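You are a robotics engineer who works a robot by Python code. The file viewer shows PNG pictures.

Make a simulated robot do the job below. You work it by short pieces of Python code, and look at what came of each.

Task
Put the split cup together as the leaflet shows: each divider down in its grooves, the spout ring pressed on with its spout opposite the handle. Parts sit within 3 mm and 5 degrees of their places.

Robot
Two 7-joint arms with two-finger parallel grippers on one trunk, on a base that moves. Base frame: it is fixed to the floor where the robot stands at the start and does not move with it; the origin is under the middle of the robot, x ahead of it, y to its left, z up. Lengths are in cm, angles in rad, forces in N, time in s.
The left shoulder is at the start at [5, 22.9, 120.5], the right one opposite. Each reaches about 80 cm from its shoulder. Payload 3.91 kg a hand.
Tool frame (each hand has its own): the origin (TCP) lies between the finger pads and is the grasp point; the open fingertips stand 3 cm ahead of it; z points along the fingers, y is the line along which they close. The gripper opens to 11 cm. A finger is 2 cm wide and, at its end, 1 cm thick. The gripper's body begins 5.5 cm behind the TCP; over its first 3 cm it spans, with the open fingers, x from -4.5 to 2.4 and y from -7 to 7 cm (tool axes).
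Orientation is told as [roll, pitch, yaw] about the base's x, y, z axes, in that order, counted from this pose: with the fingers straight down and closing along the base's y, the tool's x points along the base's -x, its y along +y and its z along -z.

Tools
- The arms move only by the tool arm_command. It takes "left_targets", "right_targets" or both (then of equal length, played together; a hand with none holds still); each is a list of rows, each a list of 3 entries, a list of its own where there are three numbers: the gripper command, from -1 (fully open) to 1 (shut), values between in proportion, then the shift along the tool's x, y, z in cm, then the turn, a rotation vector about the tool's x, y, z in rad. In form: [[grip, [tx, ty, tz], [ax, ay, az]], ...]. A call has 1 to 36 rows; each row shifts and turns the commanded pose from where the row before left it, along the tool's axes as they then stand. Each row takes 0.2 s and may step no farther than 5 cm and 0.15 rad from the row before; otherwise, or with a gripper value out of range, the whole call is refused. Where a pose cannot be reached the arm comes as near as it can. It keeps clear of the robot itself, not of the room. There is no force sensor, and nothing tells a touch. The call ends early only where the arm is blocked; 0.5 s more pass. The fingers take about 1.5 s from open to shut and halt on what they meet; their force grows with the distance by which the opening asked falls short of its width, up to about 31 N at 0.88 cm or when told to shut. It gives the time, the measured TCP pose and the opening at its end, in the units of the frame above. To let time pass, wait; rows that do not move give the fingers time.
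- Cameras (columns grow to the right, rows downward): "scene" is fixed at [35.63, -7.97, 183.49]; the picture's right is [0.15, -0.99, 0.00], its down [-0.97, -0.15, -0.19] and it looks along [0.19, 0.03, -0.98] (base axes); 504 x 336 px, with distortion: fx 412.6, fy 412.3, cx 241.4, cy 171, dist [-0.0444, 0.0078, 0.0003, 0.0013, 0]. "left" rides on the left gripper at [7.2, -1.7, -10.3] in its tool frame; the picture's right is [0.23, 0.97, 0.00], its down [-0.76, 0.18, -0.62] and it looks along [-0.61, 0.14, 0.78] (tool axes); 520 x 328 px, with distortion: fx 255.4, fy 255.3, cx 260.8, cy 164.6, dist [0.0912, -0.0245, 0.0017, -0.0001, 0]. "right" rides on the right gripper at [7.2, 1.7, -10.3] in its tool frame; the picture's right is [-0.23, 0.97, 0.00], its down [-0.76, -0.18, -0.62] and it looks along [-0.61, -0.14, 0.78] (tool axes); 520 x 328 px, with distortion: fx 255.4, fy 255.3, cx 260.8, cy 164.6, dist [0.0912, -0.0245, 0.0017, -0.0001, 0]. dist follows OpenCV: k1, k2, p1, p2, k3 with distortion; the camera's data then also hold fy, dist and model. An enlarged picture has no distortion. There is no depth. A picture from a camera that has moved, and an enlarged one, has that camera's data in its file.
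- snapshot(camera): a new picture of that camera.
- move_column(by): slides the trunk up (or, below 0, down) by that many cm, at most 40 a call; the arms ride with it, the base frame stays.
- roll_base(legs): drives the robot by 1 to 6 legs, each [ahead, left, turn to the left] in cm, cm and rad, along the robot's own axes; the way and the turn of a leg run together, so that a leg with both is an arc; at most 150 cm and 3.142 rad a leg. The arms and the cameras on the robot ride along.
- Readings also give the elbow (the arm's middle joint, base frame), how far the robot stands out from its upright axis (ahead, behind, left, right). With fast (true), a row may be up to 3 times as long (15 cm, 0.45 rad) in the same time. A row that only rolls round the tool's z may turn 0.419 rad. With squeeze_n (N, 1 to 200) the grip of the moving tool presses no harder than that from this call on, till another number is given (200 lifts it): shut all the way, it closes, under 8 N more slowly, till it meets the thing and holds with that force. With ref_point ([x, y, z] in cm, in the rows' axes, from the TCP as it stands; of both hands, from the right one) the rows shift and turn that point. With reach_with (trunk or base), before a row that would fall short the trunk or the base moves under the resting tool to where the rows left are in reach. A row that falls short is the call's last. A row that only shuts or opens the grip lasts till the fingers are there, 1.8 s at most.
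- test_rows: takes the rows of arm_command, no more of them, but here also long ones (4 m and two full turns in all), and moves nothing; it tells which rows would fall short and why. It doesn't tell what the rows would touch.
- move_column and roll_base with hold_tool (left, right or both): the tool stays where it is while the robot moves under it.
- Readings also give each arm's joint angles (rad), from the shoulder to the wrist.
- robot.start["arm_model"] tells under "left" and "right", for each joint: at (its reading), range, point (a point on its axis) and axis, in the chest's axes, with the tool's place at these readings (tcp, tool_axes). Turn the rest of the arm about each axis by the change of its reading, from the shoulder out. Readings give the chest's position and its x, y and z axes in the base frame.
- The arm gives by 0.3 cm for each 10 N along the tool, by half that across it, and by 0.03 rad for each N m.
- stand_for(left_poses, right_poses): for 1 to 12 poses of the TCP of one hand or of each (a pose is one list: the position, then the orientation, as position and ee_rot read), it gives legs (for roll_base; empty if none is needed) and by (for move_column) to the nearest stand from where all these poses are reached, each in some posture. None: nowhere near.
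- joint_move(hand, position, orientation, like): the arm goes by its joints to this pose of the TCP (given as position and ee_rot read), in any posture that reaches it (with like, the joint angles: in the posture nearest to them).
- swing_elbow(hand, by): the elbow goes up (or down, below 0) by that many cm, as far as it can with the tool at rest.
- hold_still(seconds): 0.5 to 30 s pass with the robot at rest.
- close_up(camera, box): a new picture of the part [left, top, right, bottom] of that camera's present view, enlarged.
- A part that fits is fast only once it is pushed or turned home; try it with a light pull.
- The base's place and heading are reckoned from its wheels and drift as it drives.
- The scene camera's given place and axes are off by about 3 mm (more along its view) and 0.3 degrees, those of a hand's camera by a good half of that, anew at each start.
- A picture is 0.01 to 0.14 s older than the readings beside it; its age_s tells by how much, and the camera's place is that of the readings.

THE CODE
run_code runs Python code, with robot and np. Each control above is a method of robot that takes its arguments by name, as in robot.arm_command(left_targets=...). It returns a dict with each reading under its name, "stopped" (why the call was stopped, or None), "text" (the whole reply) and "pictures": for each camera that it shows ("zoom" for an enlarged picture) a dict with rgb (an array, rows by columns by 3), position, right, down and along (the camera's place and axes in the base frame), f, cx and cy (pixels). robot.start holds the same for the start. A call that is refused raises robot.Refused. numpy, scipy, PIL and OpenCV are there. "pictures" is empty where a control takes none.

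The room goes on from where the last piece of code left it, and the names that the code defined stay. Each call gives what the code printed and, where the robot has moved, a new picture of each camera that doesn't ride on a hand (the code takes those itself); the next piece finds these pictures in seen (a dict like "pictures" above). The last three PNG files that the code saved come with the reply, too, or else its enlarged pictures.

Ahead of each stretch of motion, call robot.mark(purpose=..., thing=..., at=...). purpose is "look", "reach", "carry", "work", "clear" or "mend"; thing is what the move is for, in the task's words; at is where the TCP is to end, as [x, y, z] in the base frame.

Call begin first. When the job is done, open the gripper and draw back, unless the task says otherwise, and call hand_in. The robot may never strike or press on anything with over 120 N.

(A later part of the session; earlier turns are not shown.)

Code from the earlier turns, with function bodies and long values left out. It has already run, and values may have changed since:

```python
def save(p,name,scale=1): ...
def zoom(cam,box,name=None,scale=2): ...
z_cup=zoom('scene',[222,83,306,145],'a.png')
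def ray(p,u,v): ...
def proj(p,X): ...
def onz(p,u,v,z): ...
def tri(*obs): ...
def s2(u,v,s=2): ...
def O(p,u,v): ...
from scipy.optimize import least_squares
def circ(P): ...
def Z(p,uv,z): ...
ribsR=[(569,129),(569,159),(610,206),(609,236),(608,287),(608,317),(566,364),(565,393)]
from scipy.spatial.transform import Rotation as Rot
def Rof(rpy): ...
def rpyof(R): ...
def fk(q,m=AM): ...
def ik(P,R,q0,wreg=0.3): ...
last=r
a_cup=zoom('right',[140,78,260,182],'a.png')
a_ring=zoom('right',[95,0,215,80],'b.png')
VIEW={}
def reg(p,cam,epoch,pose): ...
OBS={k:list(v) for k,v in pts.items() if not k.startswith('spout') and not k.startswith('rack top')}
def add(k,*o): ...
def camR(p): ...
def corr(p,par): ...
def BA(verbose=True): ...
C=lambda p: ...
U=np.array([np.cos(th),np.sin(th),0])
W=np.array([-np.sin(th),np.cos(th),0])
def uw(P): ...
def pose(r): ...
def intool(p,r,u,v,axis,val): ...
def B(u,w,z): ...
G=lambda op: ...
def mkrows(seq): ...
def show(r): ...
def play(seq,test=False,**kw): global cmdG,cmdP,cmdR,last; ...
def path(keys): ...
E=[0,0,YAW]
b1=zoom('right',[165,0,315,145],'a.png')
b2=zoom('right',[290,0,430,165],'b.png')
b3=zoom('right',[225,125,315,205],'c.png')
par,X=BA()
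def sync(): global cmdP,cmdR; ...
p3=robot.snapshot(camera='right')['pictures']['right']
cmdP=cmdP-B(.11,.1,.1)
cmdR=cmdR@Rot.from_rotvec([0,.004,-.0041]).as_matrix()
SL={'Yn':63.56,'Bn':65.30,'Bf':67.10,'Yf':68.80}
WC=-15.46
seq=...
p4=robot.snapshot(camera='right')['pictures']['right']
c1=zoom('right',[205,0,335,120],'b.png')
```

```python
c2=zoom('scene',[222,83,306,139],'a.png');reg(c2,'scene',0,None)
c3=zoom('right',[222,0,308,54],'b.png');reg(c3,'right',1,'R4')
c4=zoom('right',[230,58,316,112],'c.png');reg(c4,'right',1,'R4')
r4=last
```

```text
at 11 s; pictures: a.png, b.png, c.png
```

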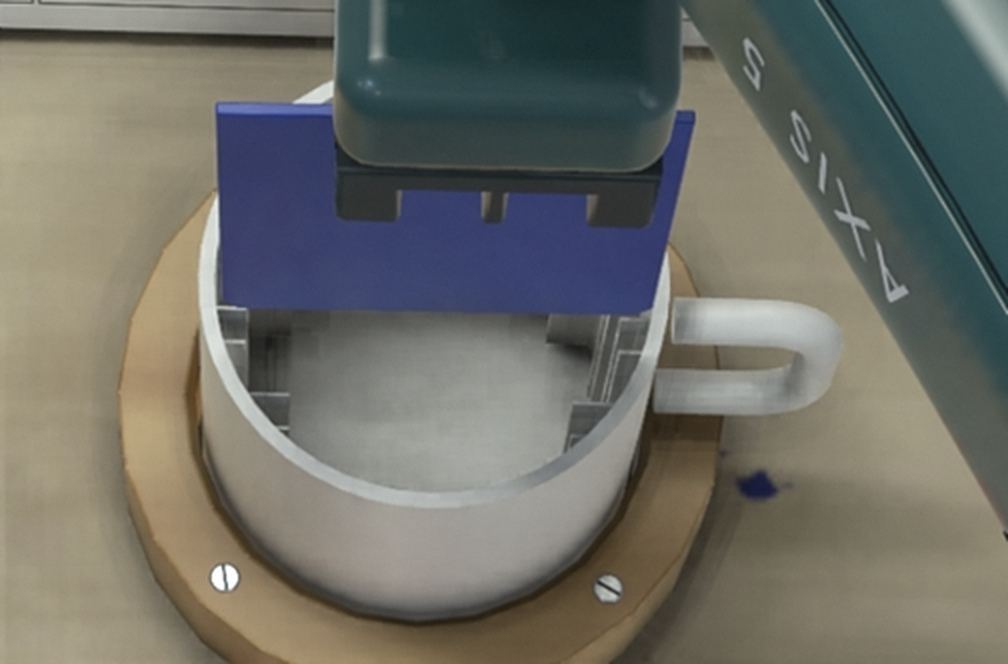

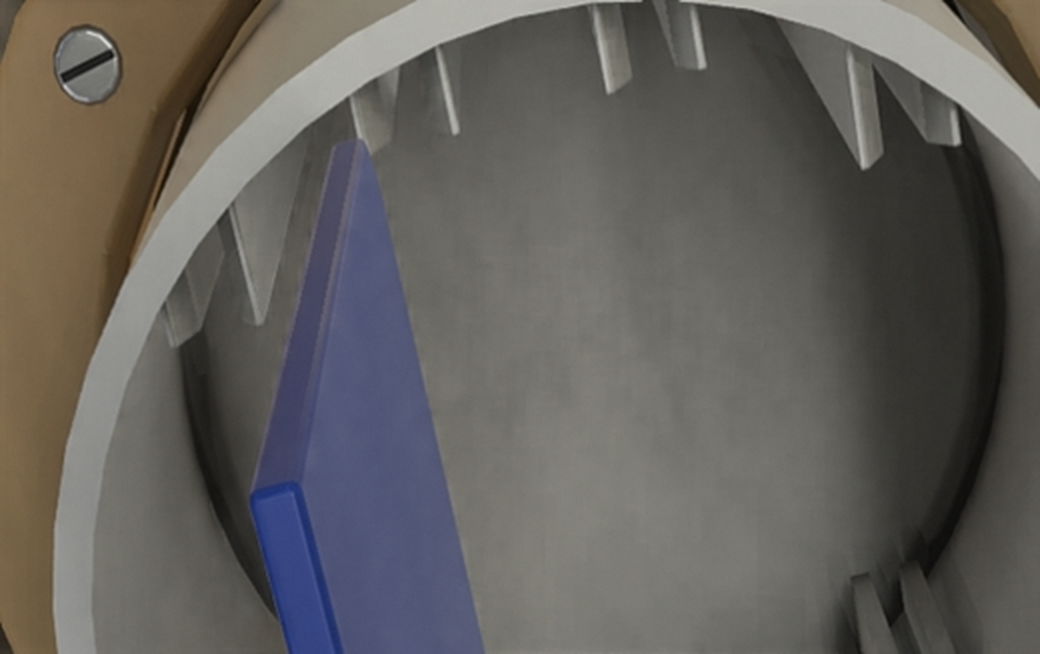

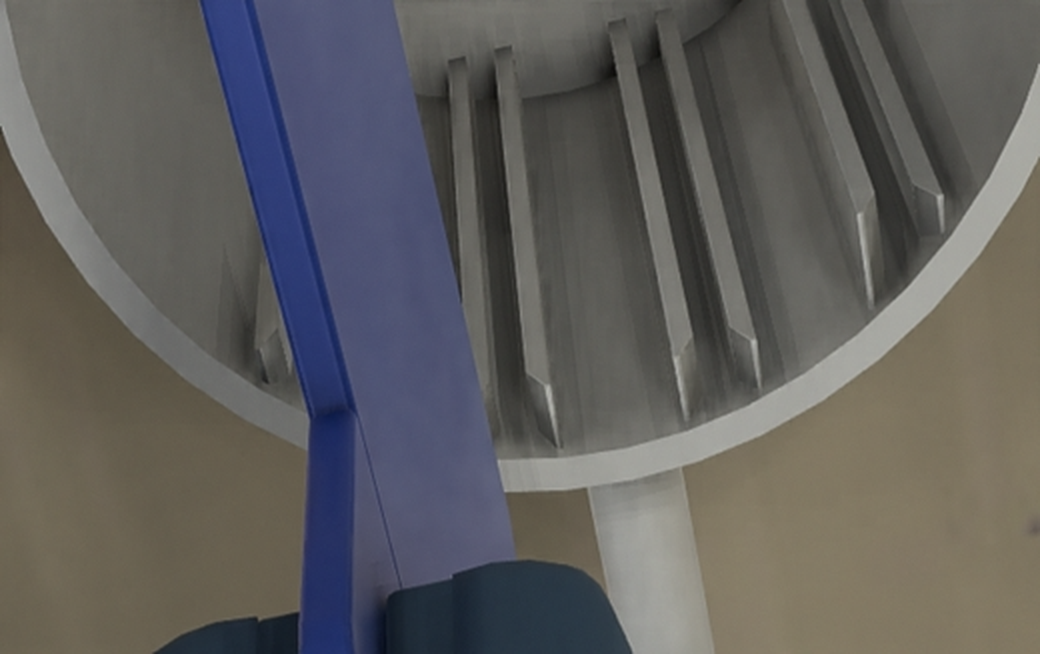

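```python
for i,uv in {0:(958,145),1:(864,168),2:(704,68),3:(610,93),4:(457,134),6:(260,323),7:(172,346)}.items(): add('ribL%d'%i,O(c3,*uv))
for i,uv in {0:(941,195),1:(858,214),2:(755,342),3:(675,358),4:(549,387),7:(259,348)}.items(): add('ribR%d'%i,O(c4,*uv),O(z_cup,*ribsR[i]))
add('screwL',O(c3,87,65),O(c2,225,577));add('screwR',O(c2,608,588));add('blue spot spout',O(c1,141,508));add('yel2',O(c1,257,550))
add('h1 botL',O(c3,348,140),O(c2,225,301));add('h1 shL',O(c3,276,486),O(c2,218,103))
par,X=BA(False)
for nm in par: print(nm,par[nm][:3].round(2),par[nm][3:].round(4))
for k in X:
    if 'rib' in k or 'h1' in k: print(k,uw(X[k]),[round(float(np.linalg.norm(proj(C(p),X[k])[0]-[u,v])),1) for p,u,v in OBS[k]])
def onu(p,u,v,val):
    o,d=ray(p,*s2(u,v));return o+d*(val-o@U)/(d@U)
ub=X['h1 botL']@U;zb=X['h1 botL'][2]
print('scene corners',[uw(onu(C(c2),*uv,ub-.1)) for uv in [(225,305),(652,312),(217,107),(694,116)]])
print('bottom edge far face',uw(Z(C(c3),[(365,143),(484,654)],zb)),uw(Z(C(c4),[(392,0),(515,560)],zb)))
print('thick',uw(Z(C(c3),[(251,495),(300,484)],X['h1 shL'][2])))
rin=[(94,600),(130,370),(200,245),(290,145),(400,68),(520,18),(780,18),(900,68),(1000,145)]
rin4=[(45,120),(130,260),(230,370),(510,461),(620,453),(760,397),(900,298),(1000,150)]
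for z in (94.9,95.0,95.1): print(z,uw(np.r_[circ(np.r_[Z(C(c3),rin,z),Z(C(c4),rin4,z)])[0],z]),circ(np.r_[Z(C(c3),rin,z),Z(C(c4),rin4,z)])[1:],uw(np.r_[circ(Z(C(z_cup),[(441,67),(243,255),(640,258),(441,445)],z))[0],z]))
print('rib feet',uw(Z(C(c4),[(448,60),(465,57),(494,49),(511,46),(608,22),(625,19),(655,12)],85.4)))
```

```text
scene [-0.15  0.2   0.01] [-0.0031  0.0025  0.002 ]
left [ 0.01 -0.03  0.08] [-0.0003  0.0008  0.0004]
right [-0.14  0.03 -0.11] [ 0.001   0.0009 -0.0001]
base [-0.04 -0.19 -0.02] [-0.0002 -0.0003 -0.0025]
L0 [ 0.  0. -0.] [ 0.0002 -0.      0.0001]
R0 [ 0.   -0.   -0.01] [-0.0004  0.      0.0002]
R1 [-0. -0.  0.] [ 0.001   0.0005 -0.0016]
R2 [0.   0.01 0.  ] [ 0.0005 -0.0001  0.0003]
R4 [ 0.   -0.    0.01] [-0.0009  0.0004  0.0012]
ribL0 [ 69.12 -12.78  94.78] [0.4, 0.6, 0.3]
ribL1 [ 68.45 -12.77  94.78] [0.4, 0.2, 0.1]
ribL2 [ 67.43 -11.9   94.75] [1.1, 0.5, 0.2]
ribL3 [ 66.75 -11.89  94.78] [0.4, 0.4, 0.2]
ribL4 [ 65.63 -11.89  94.77] [0.2, 0.4, 0.1]
ribL5 [ 64.99 -11.89  94.73] [0.0, 0.0]
ribL6 [ 63.92 -12.74  94.79] [0.3, 0.6, 0.2]
ribL7 [ 63.24 -12.74  94.79] [0.4, 0.4, 0.1]
ribR0 [ 69.1  -18.14  94.8 ] [0.0, 0.1]
ribR1 [ 68.41 -18.14  94.82] [0.1, 0.3]
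ribR2 [ 67.4  -19.04  94.8 ] [0.1, 0.2]
ribR3 [ 66.72 -19.01  94.82] [0.0, 0.1]
ribR4 [ 65.61 -19.02  94.8 ] [0.2, 0.6]
ribR7 [ 63.25 -18.13  94.75] [0.1, 0.2]
h1 botL [ 65.   -11.47  96.83] [0.1, 0.4]
h1 shL [ 65.03 -11.35 106.45] [0.2, 0.8]
scene corners [array([ 64.9 , -11.49,  96.9 ]), array([ 64.9 , -19.45,  97.09]), array([ 64.9 , -11.36, 106.63]), array([ 64.9 , -19.31, 106.74])]
bottom edge far face [[ 65.1  -11.52  96.83]
 [ 65.14 -14.85  96.83]] [[ 65.14 -15.01  96.83]
 [ 65.12 -19.58  96.83]]
thick [[ 64.92 -11.36 106.45]
 [ 65.13 -11.36 106.45]]
94.9 [ 66.18 -15.48  94.9 ] (np.float64(4.19), array([ 0.01,  0.04,  0.02,  0.  , -0.01,  0.01,  0.  , -0.  , -0.02,
       -0.04, -0.08,  0.02,  0.02,  0.04, -0.01,  0.02, -0.03])) [ 66.19 -15.47  94.9 ]
95.0 [ 66.19 -15.45  95.  ] (np.float64(4.173), array([ 0.01,  0.04,  0.02,  0.  , -0.01,  0.01,  0.  , -0.  , -0.02,
       -0.04, -0.08,  0.02,  0.02,  0.04, -0.01,  0.02, -0.03])) [ 66.16 -15.47  95.  ]
95.1 [ 66.19 -15.43  95.1 ] (np.float64(4.157), array([ 0.01,  0.04,  0.02,  0.  , -0.01,  0.01,  0.  , -0.  , -0.02,
       -0.04, -0.08,  0.02,  0.02,  0.04, -0.01,  0.02, -0.03])) [ 66.12 -15.46  95.1 ]
rib feet [[ 64.89 -18.99  85.4 ]
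 [ 65.08 -19.    85.4 ]
 [ 65.41 -18.99  85.4 ]
 [ 65.6  -19.    85.4 ]
 [ 66.69 -19.    85.4 ]
 [ 66.87 -19.01  85.4 ]
 [ 67.21 -19.01  85.4 ]]
at 11 s; pictures: none, as the robot has not moved
```

```python
SL={'Yn':63.58,'Bn':65.30,'Bf':67.08,'Yf':68.77};WC=-15.455
Zv=np.array([0,0,1.])
def rot(a=0,b=0,c=0): return Rot.from_rotvec(a*U+b*W+c*Zv).as_matrix()
def set_held(r,bottom,Rw):
    # bottom: world place of the lower edge's middle; Rw: its turn away from the wanted attitude
    global HB,HR
    P,R=pose(r);HB=R.T@(bottom-P);HR=R.T@Rw
def held(r):
    P,R=pose(r);v=Rot.from_matrix(R@HR).as_rotvec();return uw(P+R@HB),np.array([v@U,v@W,v[2]]).round(4)
def goal(bottom,Rw=np.eye(3)):
    R=Rw@HR.T;return bottom-R@HB,R
set_held(r4,B(65.01,-15.47,96.88),rot(-.013,.003,.003))
print(HB,held(r4))
def lin(Pn,Rn,n,g=1.,ease=False):
    dv=Rot.from_matrix(cmdR.T@Rn).as_rotvec();S=np.arange(1,n+1)/n
    if ease: S=S*S*(3-2*S)
    return [(g,cmdP+(Pn-cmdP)*s,cmdR@Rot.from_rotvec(dv*s).as_matrix()) for s in S]
def comp(Pg,Rg,k=1.):
    P,R=pose(last);dv=Rot.from_matrix(R.T@cmdR).as_rotvec()
    return Pg+k*(cmdP-P),Rg@Rot.from_rotvec(k*dv).as_matrix()
Pg,Rg=goal(B(SL['Bn'],WC,95.3))
play(lin(*comp(Pg,Rg,.5),3));print(held(last))
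d1=zoom('scene',[222,83,306,139],'a.png');reg(d1,'scene',0,None)
d2=zoom('right',[222,0,308,54],'b.png');reg(d2,'right',1,'R5');r5=last
```

```text
[ 0.10730638 -0.07931146 13.40053846] (array([ 65.01, -15.47,  96.88]), array([-0.013,  0.003,  0.003]))
t 11.5 stopped None uwz [ 65.49 -15.71 108.73] cmd [ 65.47 -15.69 108.66] rot err [ 0.001  -0.0055 -0.0019] rpy [0.0, 0.008, -1.45] open 0.1 q [-0.929, 2.309, 0.878, 1.628, -1.152, 1.374, -1.082] elbow [41.64, -22.69, 132.65] chest [18.1, 21.67, 120.61]
(array([ 65.41, -15.49,  95.33]), array([-0.006, -0.001,  0.004]))
at 12 s; pictures: scene, a.png, b.png
```

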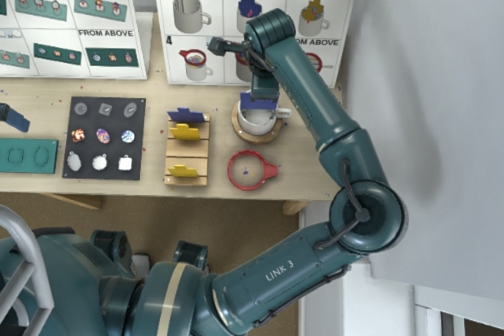

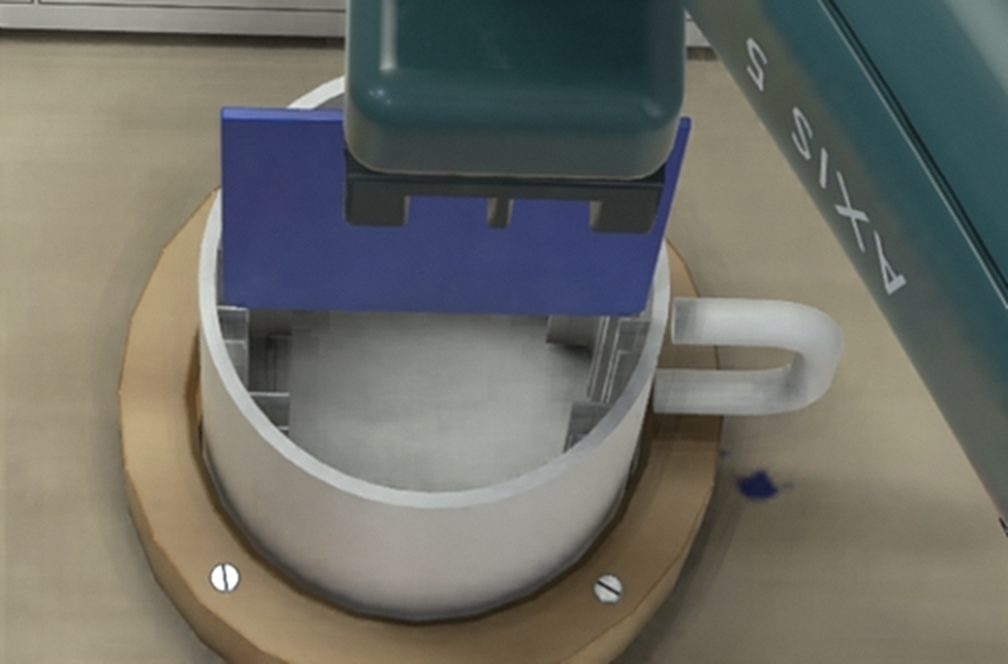

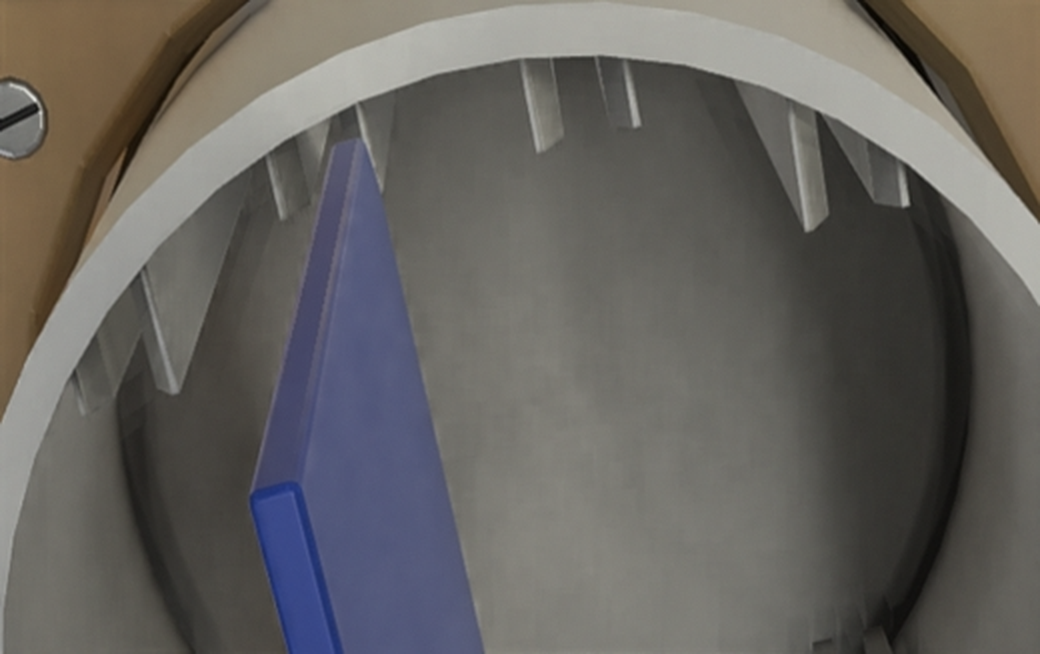

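```python
RIBU=[69.11,68.43,67.42,66.74,65.62,64.96,63.92,63.245];RIBH=[2.69,2.69,3.565,3.565,3.565,3.565,2.69,2.69]
RIB={}
for i in range(8):
    for s,sg in (('L',1),('R',-1)): RIB[s+str(i)]=B(RIBU[i]+sg*RIBH[i]*.0035,WC+sg*RIBH[i],94.79)
def refit(p,obs,r=None):
    # small correction of a hand picture's pose from known points; returns a corrector for pictures of that pose
    def ap(q,x):
        q=dict(q);Re=Rot.from_rotvec(x[3:]*.002).as_matrix();R=Re@camR(q);q.update(position=q['position']+x[:3]*.05,right=R[:,0],down=R[:,1],along=R[:,2]);return q
    def base(q):
        if id(q) not in VIEW: reg(q,'right',1,None)
        return C(q)
    O_=[(base(o[0]),o[1],o[2]) if len(o)==3 else (base(p),o[0],o[1]) for o in obs]
    f=lambda x:np.r_[x,np.concatenate([(proj(ap(q,x),RIB[k] if isinstance(k,str) else k)[0]-s2(*uv))/1.0 for q,k,uv in O_])]
    s=least_squares(f,np.zeros(6));print('fit',s.x.round(1),'res',s.fun[6:].round(1))
    return lambda q:ap(base(q),s.x)
F=refit(d2,[('L0',(906,206)),('L1',(807,232)),('L2',(638,127)),('L3',(539,152)),('L5',(282,220)),('L6',(175,393))])
bl,e=tri(O(F(d2),348,140),O(C(d1),226,302));sl,e2=tri(O(F(d2),276,486),O(C(d1),222,108));print(uw(bl),e,uw(sl),e2)
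print([uw(onu(C(d1),*uv,bl@U-.1)) for uv in [(226,306),(643,315),(221,112),(691,121)]])
```

```text
fit [ 0.6 -0.4 -0.7 -0.3 -0.4  0.6] res [-0.7 -0.2 -0.4 -0.5 -0.3 -0.3 -0.   0.3  1.6 -0.   0.   0.6]
[ 65.54 -11.48  95.25] [0.01, 0.01] [ 65.56 -11.42 104.93] [0.01, 0.01]
[array([ 65.44, -11.5 ,  95.32]), array([ 65.44, -19.42,  95.38]), array([ 65.44, -11.41, 105.06]), array([ 65.44, -19.41, 105.16])]
at 12 s; pictures: none, as the robot has not moved
```

```python
def nudge(du,dw,dz,a=0,b=0,c=0,n=2,g=1.,**kw):
    Pb=cmdP+cmdR@HB;Rn=rot(a,b,c)@cmdR;Pn=Pb+B(du,dw,dz)-Rn@HB
    return play(lin(Pn,Rn,n,g),**kw)
set_held(r5,B(65.54,-15.46,95.3),rot(-.006,.002,.004))
nudge(-.22,0.005,-.4,a=.003,c=-.003);print(held(last))
d1=zoom('scene',[222,83,306,139],'a.png');reg(d1,'scene',0,None)
d2=zoom('right',[222,0,308,54],'b.png')
```

```text
t 12.2 stopped None uwz [ 65.34 -15.56 108.35] cmd [ 65.25 -15.72 108.26] rot err [-0.001   0.0005 -0.0039] rpy [0.002, 0.017, -1.451] open 0.1 q [-0.932, 2.299, 0.876, 1.637, -1.152, 1.365, -1.082] elbow [41.37, -23.42, 132.69] chest [18.1, 21.67, 120.61]
(array([ 65.41, -15.19,  94.92]), array([ 0.003, -0.   ,  0.003]))
at 12 s; pictures: scene, a.png, b.png
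```

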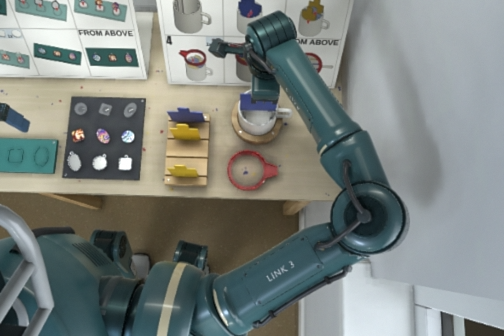

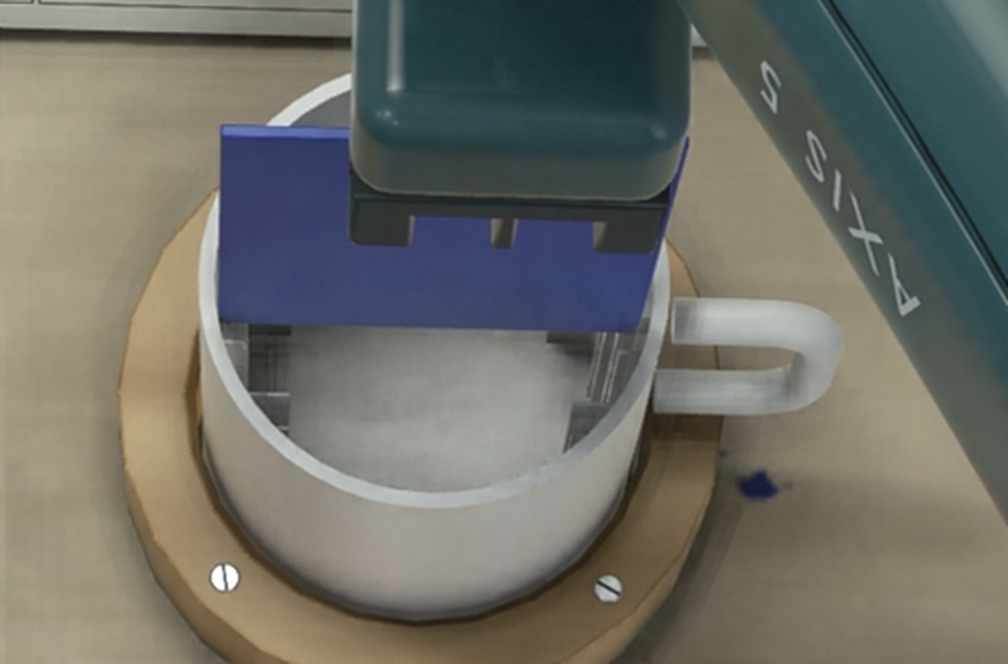

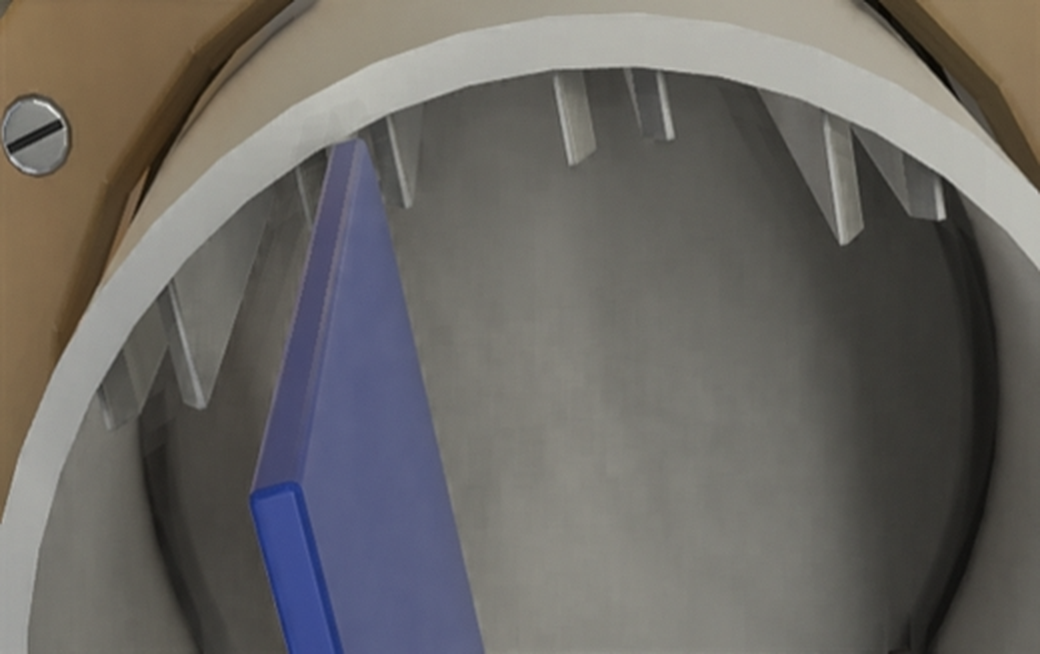

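```python
F=refit(d2,[('L0',(942,218)),('L1',(841,243)),('L2',(672,139)),('L3',(571,165)),('L4',(409,207)),('L6',(201,407))])
bl,e=tri(O(F(d2),348,140),O(C(d1),222,317));sl,e2=tri(O(F(d2),276,486),O(C(d1),221,126));print(uw(bl),e,uw(sl),e2)
print([uw(onu(C(d1),*uv,bl@U-.1)) for uv in [(222,321),(638,332),(220,130)]])
```

```text
fit [ 0.7 -0.6 -0.1 -0.6 -0.5  0.9] res [-0.5 -0.3  0.2  0.1 -0.5 -0.6  0.2 -0.3  0.   0.3  0.8  1. ]
[ 65.35 -11.4   94.96] [0.02, 0.02] [ 65.37 -11.42 104.62] [0.01, 0.01]
[array([ 65.25, -11.43,  95.01]), array([ 65.25, -19.36,  94.96]), array([ 65.25, -11.4 , 104.72])]
at 12 s; pictures: none, as the robot has not moved
```

```python
nudge(-.05,-.07,-1.0,n=3);print(held(last))
d1=zoom('scene',[222,83,306,139],'a.png');reg(d1,'scene',0,None)
d2=zoom('right',[222,0,308,54],'b.png')
```

```text
t 13.1 stopped None uwz [ 65.17 -15.81 107.16] cmd [ 65.2  -15.79 107.26] rot err [-0.001   0.0005 -0.0039] rpy [0.002, 0.017, -1.451] open 0.1 q [-0.942, 2.292, 0.864, 1.653, -1.166, 1.339, -1.077] elbow [41.84, -23.52, 132.1] chest [18.11, 21.67, 120.61]
(array([ 65.24, -15.44,  93.73]), array([ 0.003, -0.   ,  0.003]))
at 13 s; pictures: scene, a.png, b.png
```

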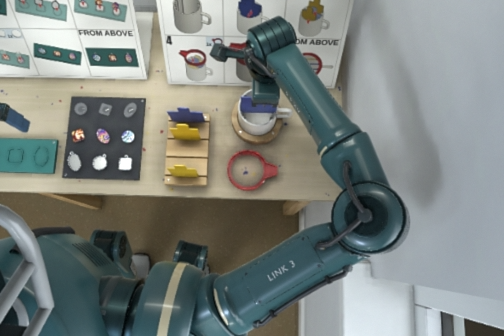

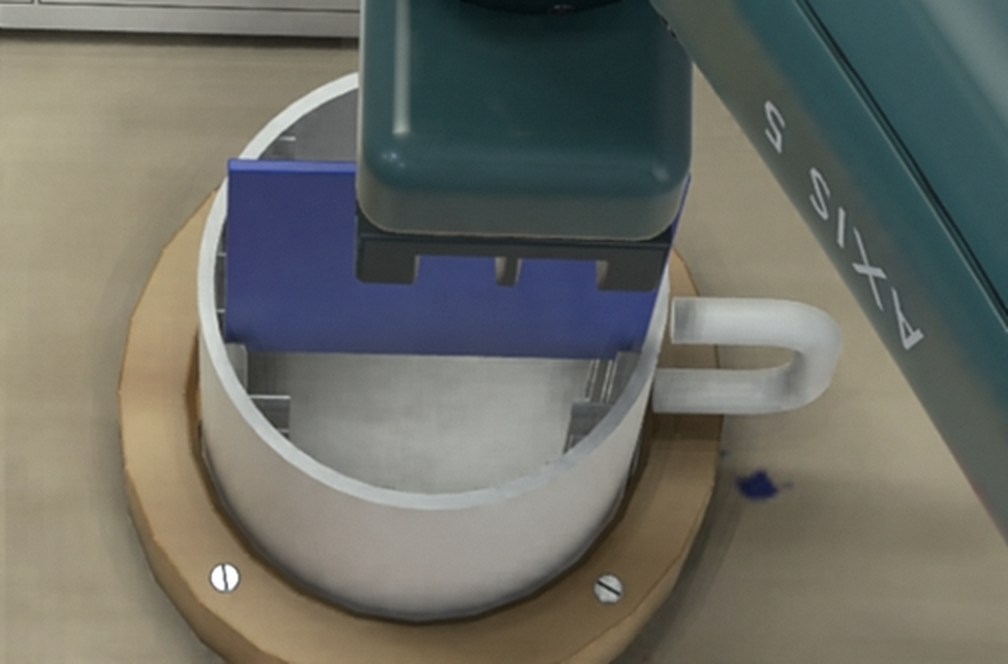

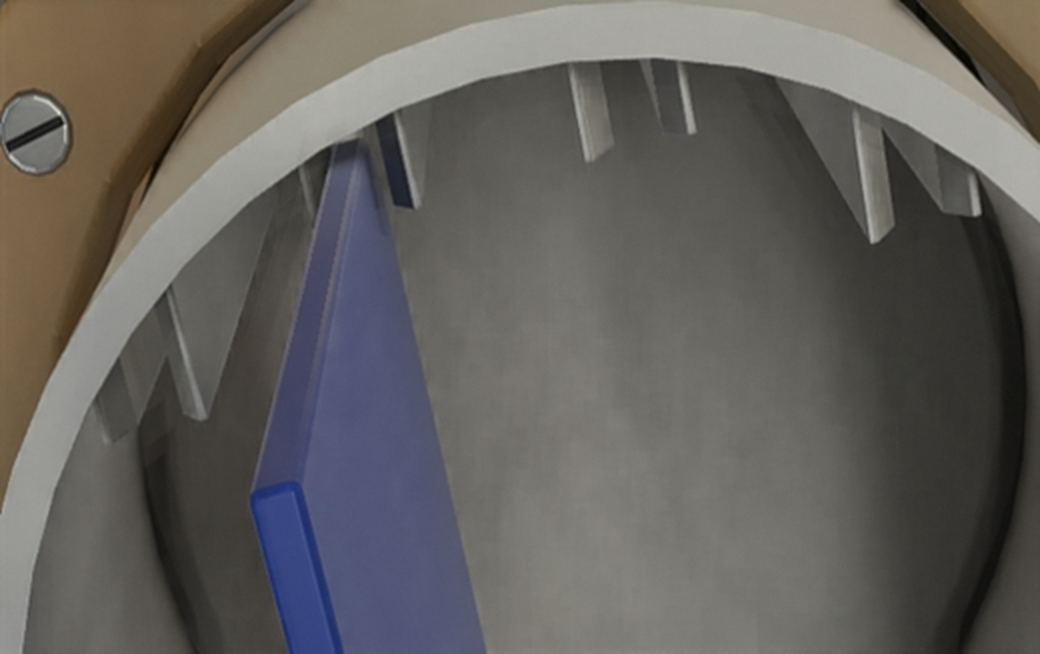

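```python
Pn=cmdP+B(.06,.03,-8.4)
play(lin(Pn,cmdR,8,ease=True));print(held(last))
d1=zoom('scene',[222,83,306,139],'a.png');reg(d1,'scene',0,None)
d2=zoom('right',[180,0,380,130],'b.png')
```

```text
t 15.1 stopped None uwz [ 65.25 -15.68  98.96] cmd [ 65.26 -15.76  98.86] rot err [-0.001  -0.0015 -0.0039] rpy [0.002, 0.015, -1.451] open 0.1 q [-1.063, 2.332, 0.752, 1.665, -1.22, 1.122, -1.058] elbow [43.75, -22.48, 130.01] chest [18.1, 21.67, 120.56]
(array([ 65.33, -15.34,  85.53]), array([ 0.001, -0.   ,  0.003]))
at 15 s; pictures: scene, a.png, b.png
```

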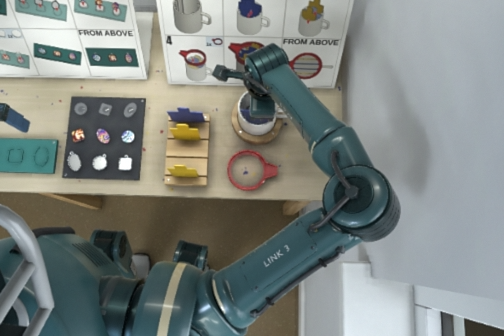

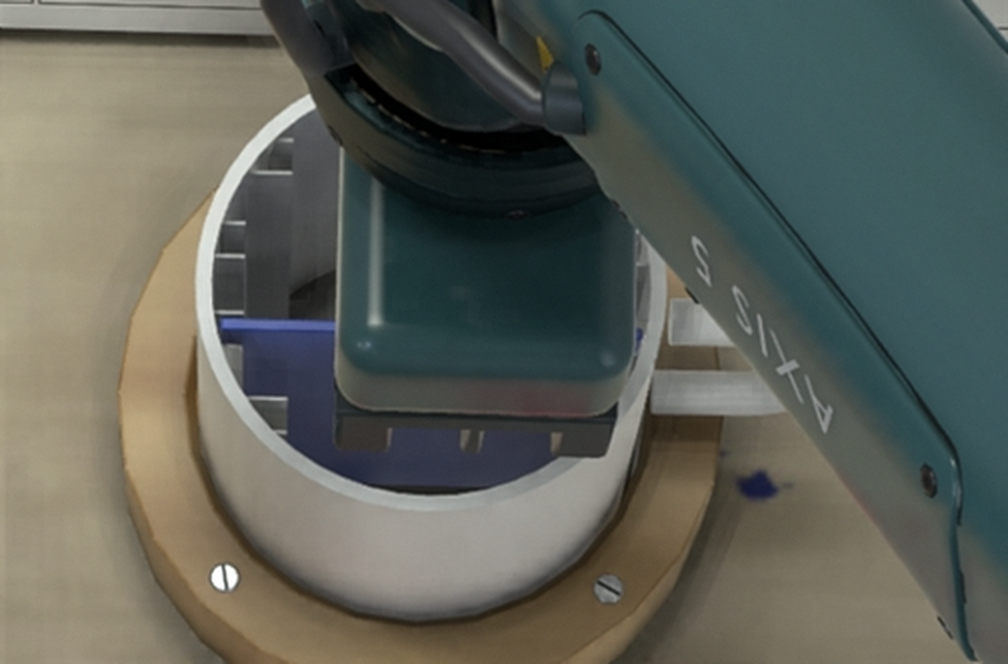

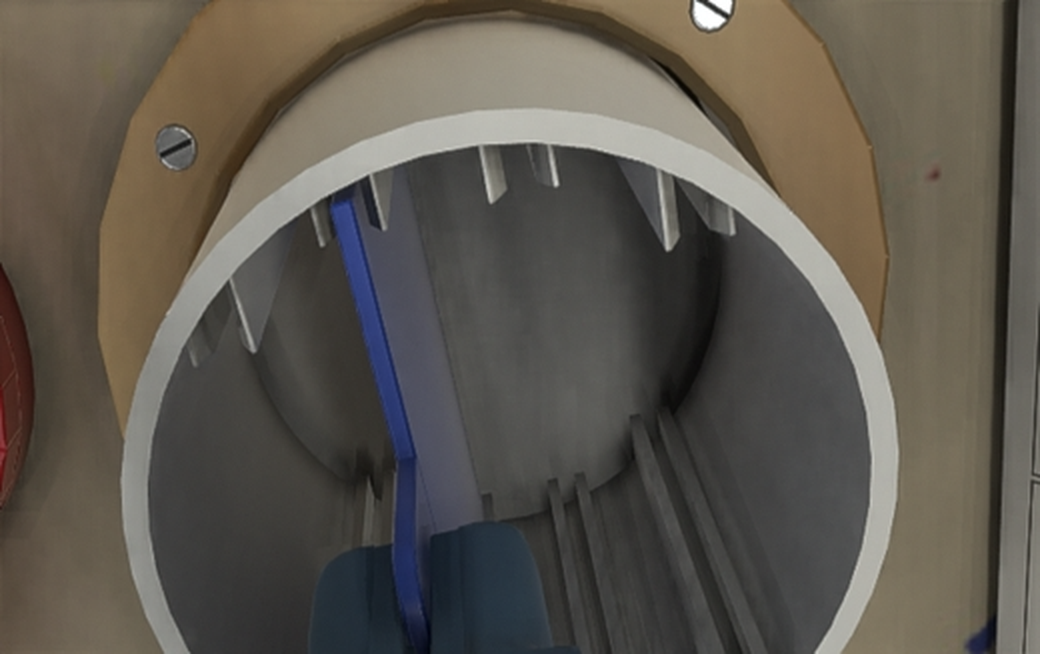

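```python
print([uw(onu(C(d1),*uv,65.2)) for uv in [(222,324)]])
robot.mark(purpose='work',thing='first blue divider',at=(cmdP+B(0,0,-.4)).round(1).tolist())
play(lin(cmdP+B(0,0,-.6),cmdR,2));print(held(last))
d1=zoom('scene',[222,83,306,139],'a.png');reg(d1,'scene',0,None)
d2=zoom('right',[180,0,380,130],'b.png')
```

```text
[array([ 65.2 , -11.43,  94.99])]
t 15.7 stopped None uwz [ 65.17 -15.59  98.76] cmd [ 65.26 -15.76  98.26] rot err [-0.003  -0.0015 -0.0039] rpy [0.004, 0.015, -1.451] open 0.1 q [-1.066, 2.332, 0.75, 1.667, -1.225, 1.115, -1.056] elbow [43.8, -22.69, 130.07] chest [18.11, 21.65, 120.52]
(array([ 65.28, -15.25,  85.33]), array([ 0.001 , -0.002 ,  0.0029]))
at 16 s; pictures: scene, a.png, b.png
```

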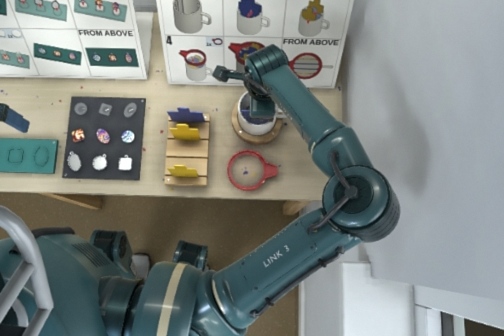

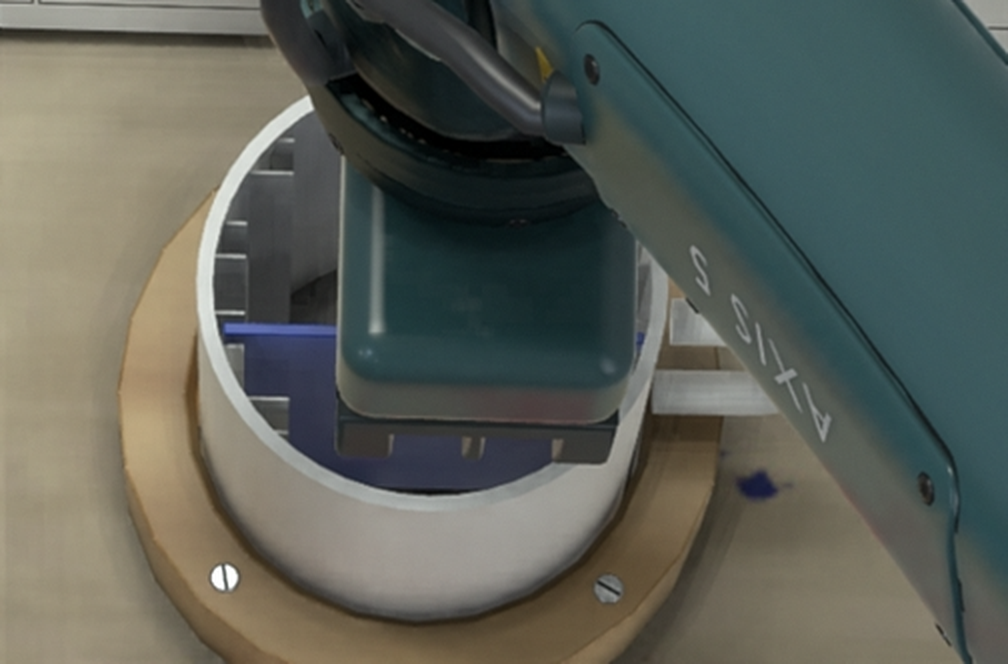

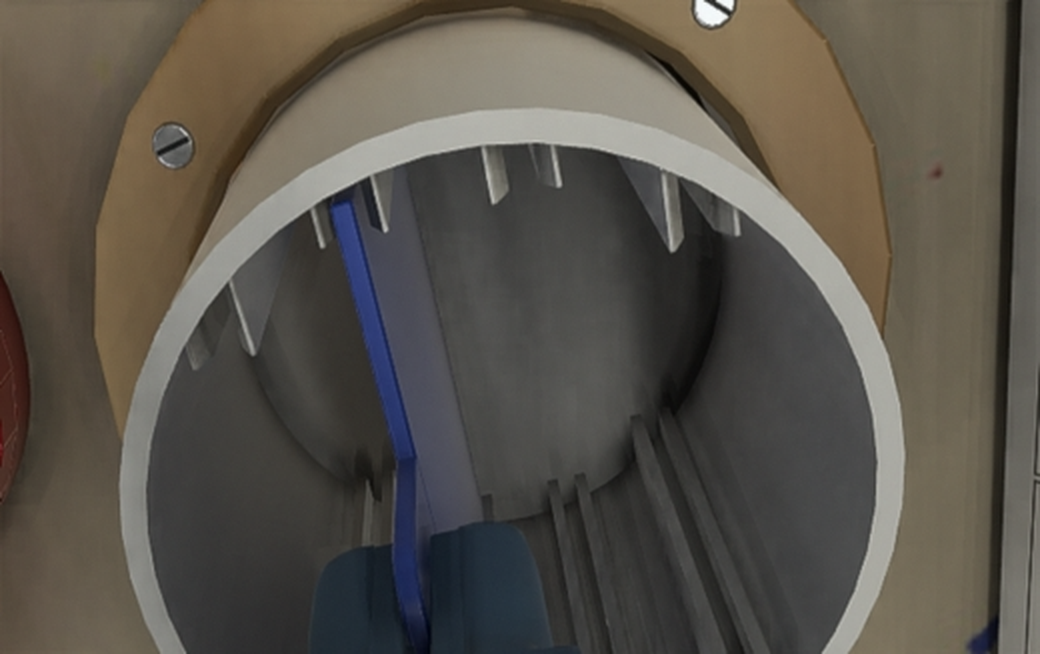

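```python
CAL1=(cmdP.copy(),cmdR.copy())
robot.mark(purpose='clear',thing='first blue divider',at=(cmdP+B(0,0,4)).round(1).tolist())
play([(G(1.2),cmdP,cmdR)])
robot.mark(purpose='reach',thing='second blue divider',at=B(64.7,1.09,99.05).round(1).tolist())
u0,w0,z0=uw(cmdP)
seq=path([(2,1.3,B(u0,w0+.1,102.0),rpyof(cmdR)),(5,2.4,B(65,-7,104),E),(8,2.4,B(64.7,0.9,102.4),E),(11,2.4,B(64.7,1.09,99.05),E)])
play(seq)
e1=zoom('right',[165,0,365,145],'a.png');reg(e1,'right',1,'R6');r6=last
e2=zoom('scene',[222,83,306,139],'b.png');reg(e2,'scene',0,None)
```

```text
t 16.5 stopped None uwz [ 65.2  -15.69  98.29] cmd [ 65.26 -15.76  98.26] rot err [ 0.004   0.0035 -0.0009] rpy [-0.003, 0.02, -1.454] open 1.23 q [-1.072, 2.33, 0.747, 1.665, -1.225, 1.108, -1.056] elbow [43.58, -22.73, 129.77] chest [18.14, 21.63, 120.5]
t 18.5 stopped None uwz [ 64.43  -0.31 103.15] cmd [64.7   1.09 99.05] rot err [ 0.004  -0.003   0.0011] rpy [-0.004, -0.003, -1.448] open 2.42 q [-1.152, 2.567, 1.077, 1.766, -1.264, 1.269, -0.632] elbow [48.4, -16.44, 130.55] chest [18.26, 21.6, 120.45]
at 18 s; pictures: scene, a.png, b.png
```

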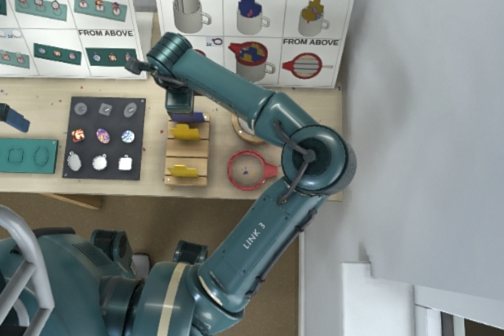

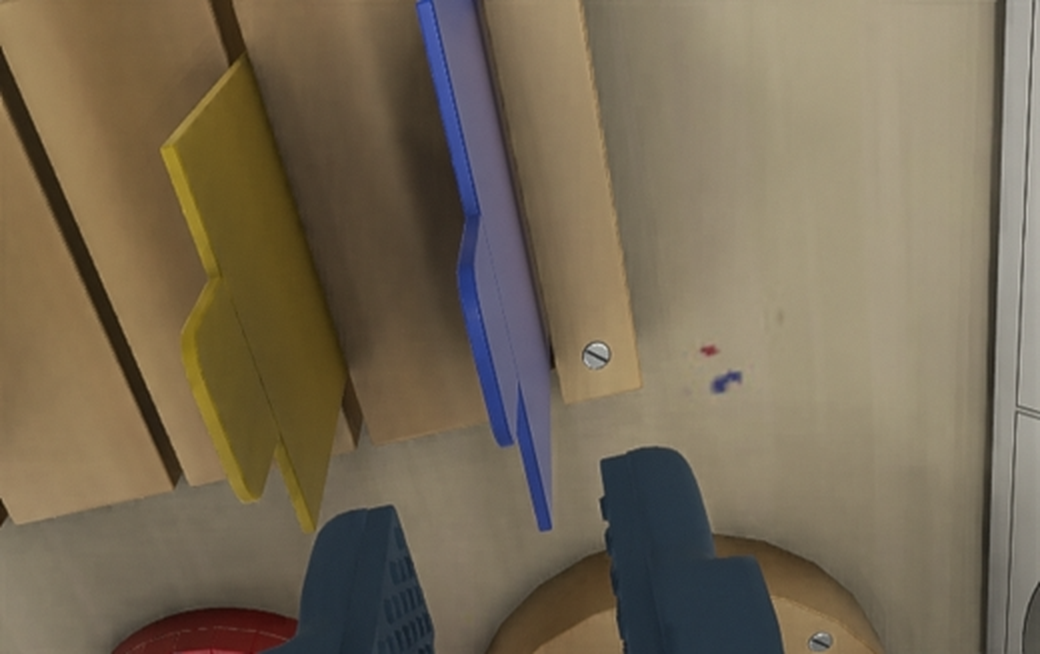

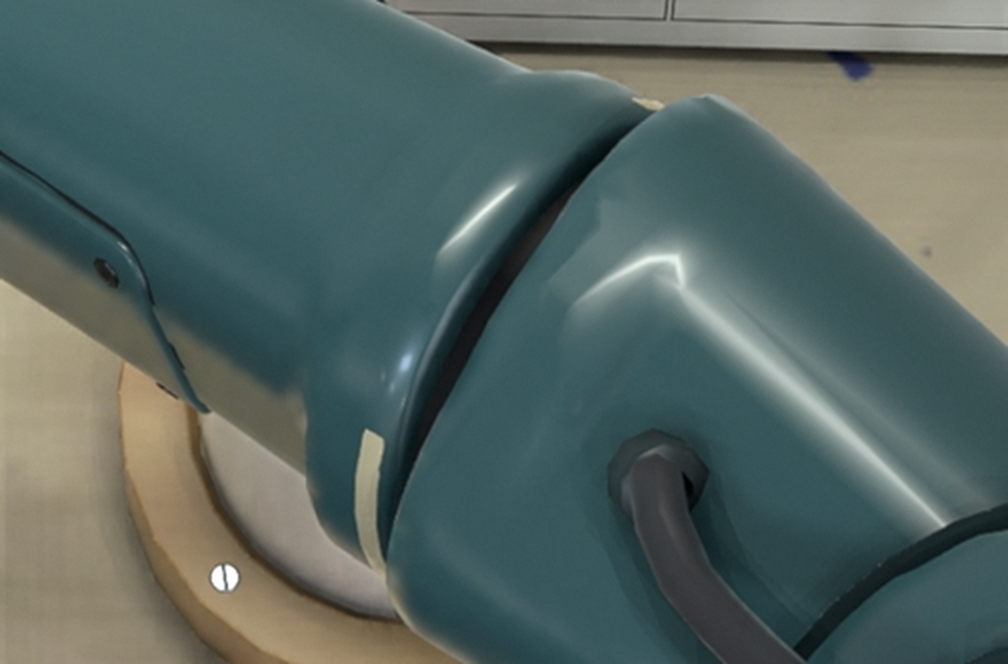

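```python
print(last['text'])
chest=np.array(last['chest position'])
q0=np.array(last['right_joint angles'])
for dz in (0,-4,-7,-10):
    print('trunk',dz);q=q0.copy()
    for tg in [(64.7,1.09,99.05),(64.7,1.09,104),(67.1,-15.5,110),(67.1,-15.5,98.6),(51.2,1.09,99.05),(51.2,1.09,108),(60.2,1.09,99),(54.2,-13.2,88.5)]:
        for it in range(4): q,e=ik(B(*tg)-chest-[0,0,dz],Rof(E),q,wreg=.3)
        el=fk(q)[2][3]+chest+[0,0,dz];print(tg,q.round(2),round(e,2),uw(el))
```

```text
t: 18.5
left_position: [50.1, 36.49, 120.98]
left_ee_rot: [-0.003, -0.001, 0.003]
left_opening: 11.02
left_joint angles: [1.901, 0.744, -1.232, 2.084, -1.056, 1.913, -1.667]
left_elbow: [45.44, 64.17, 128.65]
right_position: [63.97, 7.66, 103.15]
right_ee_rot: [-0.004, -0.003, -1.448]
right_opening: 2.42
right_joint angles: [-1.152, 2.567, 1.077, 1.766, -1.264, 1.269, -0.632]
right_elbow: [48.4, -16.44, 130.55]
right hand out of reach, approached as far as the arm can: row 8 (row 8: joint 1, 2 at its end (1 is at the shoulder); short by 1.4 cm and 0.0 rad)
right joints allow a turn about the tool's z of: [3.491, -2.269]
trunk travel left (down, up): [-42.5, 7.8]
robot x, y, heading: [18.41, 21.61, 0.012]
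stands out: [51.6, 29.5, 49.1, 45.3]
chest position: [18.26, 21.6, 120.45]
chest axes: [[1.0, 0.0039, 0.0003], [-0.0039, 1.0, 0.0], [-0.0003, 0.0, 1.0]]
trunk 0
(64.7, 1.09, 99.05) [-1.14  2.56  0.97  1.84 -1.3   1.11 -0.6 ] 2.63 [ 45.57 -22.87 130.54]
(64.7, 1.09, 104) [-1.14  2.56  1.11  1.8  -1.26  1.28 -0.61] 1.27 [ 45.56 -22.75 130.79]
(67.1, -15.5, 110) [-1.06  2.31  1.09  1.55 -1.23  1.5  -1.07] 0.0 [ 39.88 -28.17 130.5 ]
(67.1, -15.5, 98.6) [-1.14  2.37  0.84  1.58 -1.25  1.16 -1.07] 0.0 [ 41.86 -27.3  128.88]
(51.2, 1.09, 99.05) [-1.04  2.5   0.9   2.29 -1.44  1.06 -0.22] 0.0 [ 43.46 -24.08 132.55]
(51.2, 1.09, 108) [-0.86  2.43  1.06  2.27 -1.16  1.25 -0.34] 0.0 [ 39.78 -25.31 135.73]
(60.2, 1.09, 99) [-1.14  2.56  0.98  1.96 -1.35  1.12 -0.48] 0.59 [ 45.57 -22.86 130.56]
(54.2, -13.2, 88.5) [-1.14  2.25  0.55  2.05 -1.64  0.86 -0.65] 0.0 [ 38.92 -29.89 127.29]
trunk -4
(64.7, 1.09, 99.05) [-1.14  2.56  1.08  1.8  -1.27  1.24 -0.61] 1.49 [ 45.56 -22.77 126.74]
(64.7, 1.09, 104) [-1.14  2.56  1.23  1.75 -1.24  1.41 -0.62] 0.62 [ 45.52 -22.67 127.01]
(67.1, -15.5, 110) [-1.06  2.31  1.21  1.5  -1.24  1.62 -1.08] 0.0 [ 39.88 -28.06 126.74]
(67.1, -15.5, 98.6) [-1.14  2.32  0.98  1.59 -1.28  1.31 -1.06] 0.0 [ 40.79 -28.19 124.7 ]
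(51.2, 1.09, 99.05) [-1.02  2.43  1.05  2.29 -1.34  1.2  -0.26] 0.0 [ 41.97 -25.55 128.47]
(51.2, 1.09, 108) [-0.86  2.39  1.2   2.22 -1.08  1.39 -0.36] 0.0 [ 39.03 -26.03 131.52]
(60.2, 1.09, 99) [-1.11  2.54  1.07  1.94 -1.29  1.24 -0.49] 0.0 [ 45.   -23.11 127.33]
(54.2, -13.2, 88.5) [-1.14  2.11  0.73  2.1  -1.61  1.06 -0.7 ] 0.0 [ 35.77 -31.85 122.21]
trunk -7
(64.7, 1.09, 99.05) [-1.14  2.56  1.17  1.77 -1.25  1.34 -0.61] 0.89 [ 45.54 -22.71 123.9 ]
(64.7, 1.09, 104) [-1.14  2.56  1.31  1.72 -1.22  1.5  -0.62] 0.41 [ 45.49 -22.62 124.17]
(67.1, -15.5, 110) [-1.06  2.32  1.3   1.46 -1.24  1.72 -1.08] 0.0 [ 40.12 -27.78 123.98]
(67.1, -15.5, 98.6) [-1.14  2.3   1.08  1.58 -1.29  1.42 -1.05] 0.0 [ 40.32 -28.54 121.69]
(51.2, 1.09, 99.05) [-1.01  2.4   1.15  2.28 -1.27  1.3  -0.29] 0.0 [ 41.13 -26.22 125.55]
(51.2, 1.09, 108) [-0.86  2.38  1.29  2.18 -1.03  1.48 -0.37] 0.0 [ 38.72 -26.21 128.59]
(60.2, 1.09, 99) [-1.1   2.52  1.15  1.93 -1.25  1.33 -0.5 ] 0.0 [ 44.4  -23.61 124.64]
(54.2, -13.2, 88.5) [-1.14  2.05  0.85  2.13 -1.58  1.19 -0.73] 0.0 [ 34.19 -32.62 118.72]
trunk -10
(64.7, 1.09, 99.05) [-1.14  2.56  1.26  1.74 -1.23  1.44 -0.62] 0.52 [ 45.51 -22.65 121.06]
(64.7, 1.09, 104) [-1.14  2.56  1.4   1.69 -1.21  1.59 -0.62] 0.43 [ 45.44 -22.58 121.33]
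(67.1, -15.5, 110) [-1.06  2.34  1.39  1.4  -1.25  1.81 -1.09] 0.0 [ 40.54 -27.31 121.33]
(67.1, -15.5, 98.6) [-1.14  2.29  1.18  1.56 -1.29  1.51 -1.05] 0.0 [ 40.1  -28.66 118.78]
(51.2, 1.09, 99.05) [-1.    2.38  1.25  2.26 -1.2   1.39 -0.31] 0.0 [ 40.52 -26.62 122.73]
(51.2, 1.09, 108) [-0.86  2.38  1.38  2.13 -0.97  1.57 -0.38] 0.0 [ 38.58 -26.17 125.79]
(60.2, 1.09, 99) [-1.09  2.5   1.23  1.91 -1.22  1.41 -0.51] 0.0 [ 43.96 -23.89 121.99]
(54.2, -13.2, 88.5) [-1.14  2.    0.97  2.14 -1.53  1.3  -0.75] 0.0 [ 33.1  -33.08 115.46]
at 18 s; pictures: none, as the robot has not moved
```

```python
for sh in ([0,6,0],[2,6,0],[2,7,0]):
    print('shift',sh);q=q0.copy()
    for tg in [(64.7,1.09,99.05),(64.7,1.09,104),(68.8,-15.5,110),(68.8,-15.5,98.6),(51.2,1.09,99.05),(51.2,1.09,108),(60.2,1.09,99),(54.2,-13.2,88.5)]:
        for it in range(4): q,e=ik(B(*tg)-chest-sh,Rof(E),q,wreg=.3)
        el=fk(q)[2][3]+chest+sh;print(tg,q.round(2),round(e,2),uw(el))
```

```text
shift [0, 6, 0]
(64.7, 1.09, 99.05) [-1.14  2.5   0.92  1.8  -1.3   1.14 -0.71] 0.0 [ 45.22 -18.41 130.04]
(64.7, 1.09, 104) [-1.05  2.48  0.97  1.8  -1.22  1.24 -0.74] 0.0 [ 43.94 -18.68 132.04]
(68.8, -15.5, 110) [-1.    2.29  0.96  1.41 -1.18  1.48 -1.27] 0.0 [ 39.67 -22.6  131.12]
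(68.8, -15.5, 98.6) [-1.14  2.32  0.79  1.44 -1.2   1.18 -1.26] 0.0 [ 41.58 -22.3  128.4 ]
(51.2, 1.09, 99.05) [-0.97  2.27  0.8   2.33 -1.48  1.11 -0.4 ] 0.0 [ 38.96 -23.01 131.21]
(51.2, 1.09, 108) [-0.78  2.22  0.94  2.31 -1.2   1.31 -0.5 ] 0.0 [ 35.48 -23.59 133.9 ]
(60.2, 1.09, 99) [-1.08  2.42  0.88  1.99 -1.36  1.12 -0.61] 0.0 [ 43.12 -20.14 130.7 ]
(54.2, -13.2, 88.5) [-1.14  2.02  0.58  2.   -1.65  0.95 -0.88] 0.0 [ 34.09 -27.12 124.98]
shift [2, 6, 0]
(64.7, 1.09, 99.05) [-1.14  2.45  0.94  1.88 -1.34  1.16 -0.65] 0.0 [ 46.36 -19.65 129.75]
(64.7, 1.09, 104) [-1.05  2.43  0.99  1.88 -1.25  1.26 -0.69] 0.0 [ 45.06 -19.93 131.71]
(68.8, -15.5, 110) [-0.98  2.22  0.98  1.51 -1.22  1.49 -1.22] 0.0 [ 40.02 -24.02 130.68]
(68.8, -15.5, 98.6) [-1.14  2.24  0.84  1.54 -1.28  1.21 -1.2 ] 0.0 [ 41.8  -23.96 127.76]
(51.2, 1.09, 99.05) [-1.02  2.21  0.87  2.41 -1.53  1.17 -0.34] 0.0 [ 40.14 -24.34 129.65]
(51.2, 1.09, 108) [-0.82  2.16  1.03  2.38 -1.22  1.37 -0.44] 0.0 [ 36.92 -24.79 132.46]
(60.2, 1.09, 99) [-1.12  2.36  0.94  2.07 -1.42  1.16 -0.54] 0.0 [ 44.24 -21.61 129.57]
(54.2, -13.2, 88.5) [-1.14  1.95  0.59  2.07 -1.72  0.99 -0.85] 0.0 [ 34.09 -28.12 124.13]
shift [2, 7, 0]
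(64.7, 1.09, 99.05) [-1.14  2.42  0.94  1.89 -1.35  1.16 -0.67] 0.0 [ 45.87 -19.35 129.51]
(64.7, 1.09, 104) [-1.05  2.4   0.99  1.89 -1.26  1.27 -0.71] 0.0 [ 44.59 -19.6  131.44]
(68.8, -15.5, 110) [-0.99  2.21  0.98  1.5  -1.23  1.5  -1.24] 0.0 [ 39.81 -23.31 130.44]
(68.8, -15.5, 98.6) [-1.14  2.23  0.84  1.53 -1.28  1.21 -1.23] 0.0 [ 41.53 -23.26 127.59]
(51.2, 1.09, 99.05) [-1.02  2.17  0.86  2.41 -1.54  1.19 -0.37] 0.0 [ 39.14 -24.12 129.14]
(51.2, 1.09, 108) [-0.81  2.12  1.02  2.38 -1.23  1.39 -0.47] 0.0 [ 36.1  -24.45 131.84]
(60.2, 1.09, 99) [-1.11  2.33  0.93  2.07 -1.42  1.17 -0.57] 0.0 [ 43.62 -21.28 129.33]
(54.2, -13.2, 88.5) [-1.14  1.91  0.6   2.05 -1.72  1.01 -0.9 ] 0.0 [ 33.28 -27.43 123.74]
at 18 s; pictures: none, as the robot has not moved
```

```python
robot.mark(purpose='reach',thing='second blue divider',at=B(64.7,1.09,99.05).round(1).tolist())
last=robot.roll_base(legs=[[0.5,6.5,0]],hold_tool='right');print(last['text']);sync()
f1=zoom('right',[165,0,365,145],'a.png');r7=last
```

```text
t: 20.5
left_position: [50.45, 42.87, 120.78]
left_ee_rot: [-0.003, -0.001, 0.003]
left_opening: 11.02
left_joint angles: [1.899, 0.744, -1.234, 2.086, -1.058, 1.911, -1.667]
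left_elbow: [45.74, 70.58, 129.09]
right_position: [63.91, 7.28, 103.11]
right_ee_rot: [-0.006, -0.002, -1.448]
right_opening: 2.42
right_joint angles: [-1.119, 2.382, 1.03, 1.827, -1.302, 1.292, -0.749]
right_elbow: [45.38, -14.9, 129.61]
trunk travel left (down, up): [-42.5, 7.8]
robot x, y, heading: [18.52, 28.0, 0.006]
stands out: [51.2, 29.5, 49.1, 50.3]
chest position: [18.65, 27.81, 120.45]
chest axes: [[1.0, 0.0035, -0.0002], [-0.0035, 1.0, 0.0004], [0.0002, -0.0004, 1.0]]
at 21 s; pictures: scene, a.png
```

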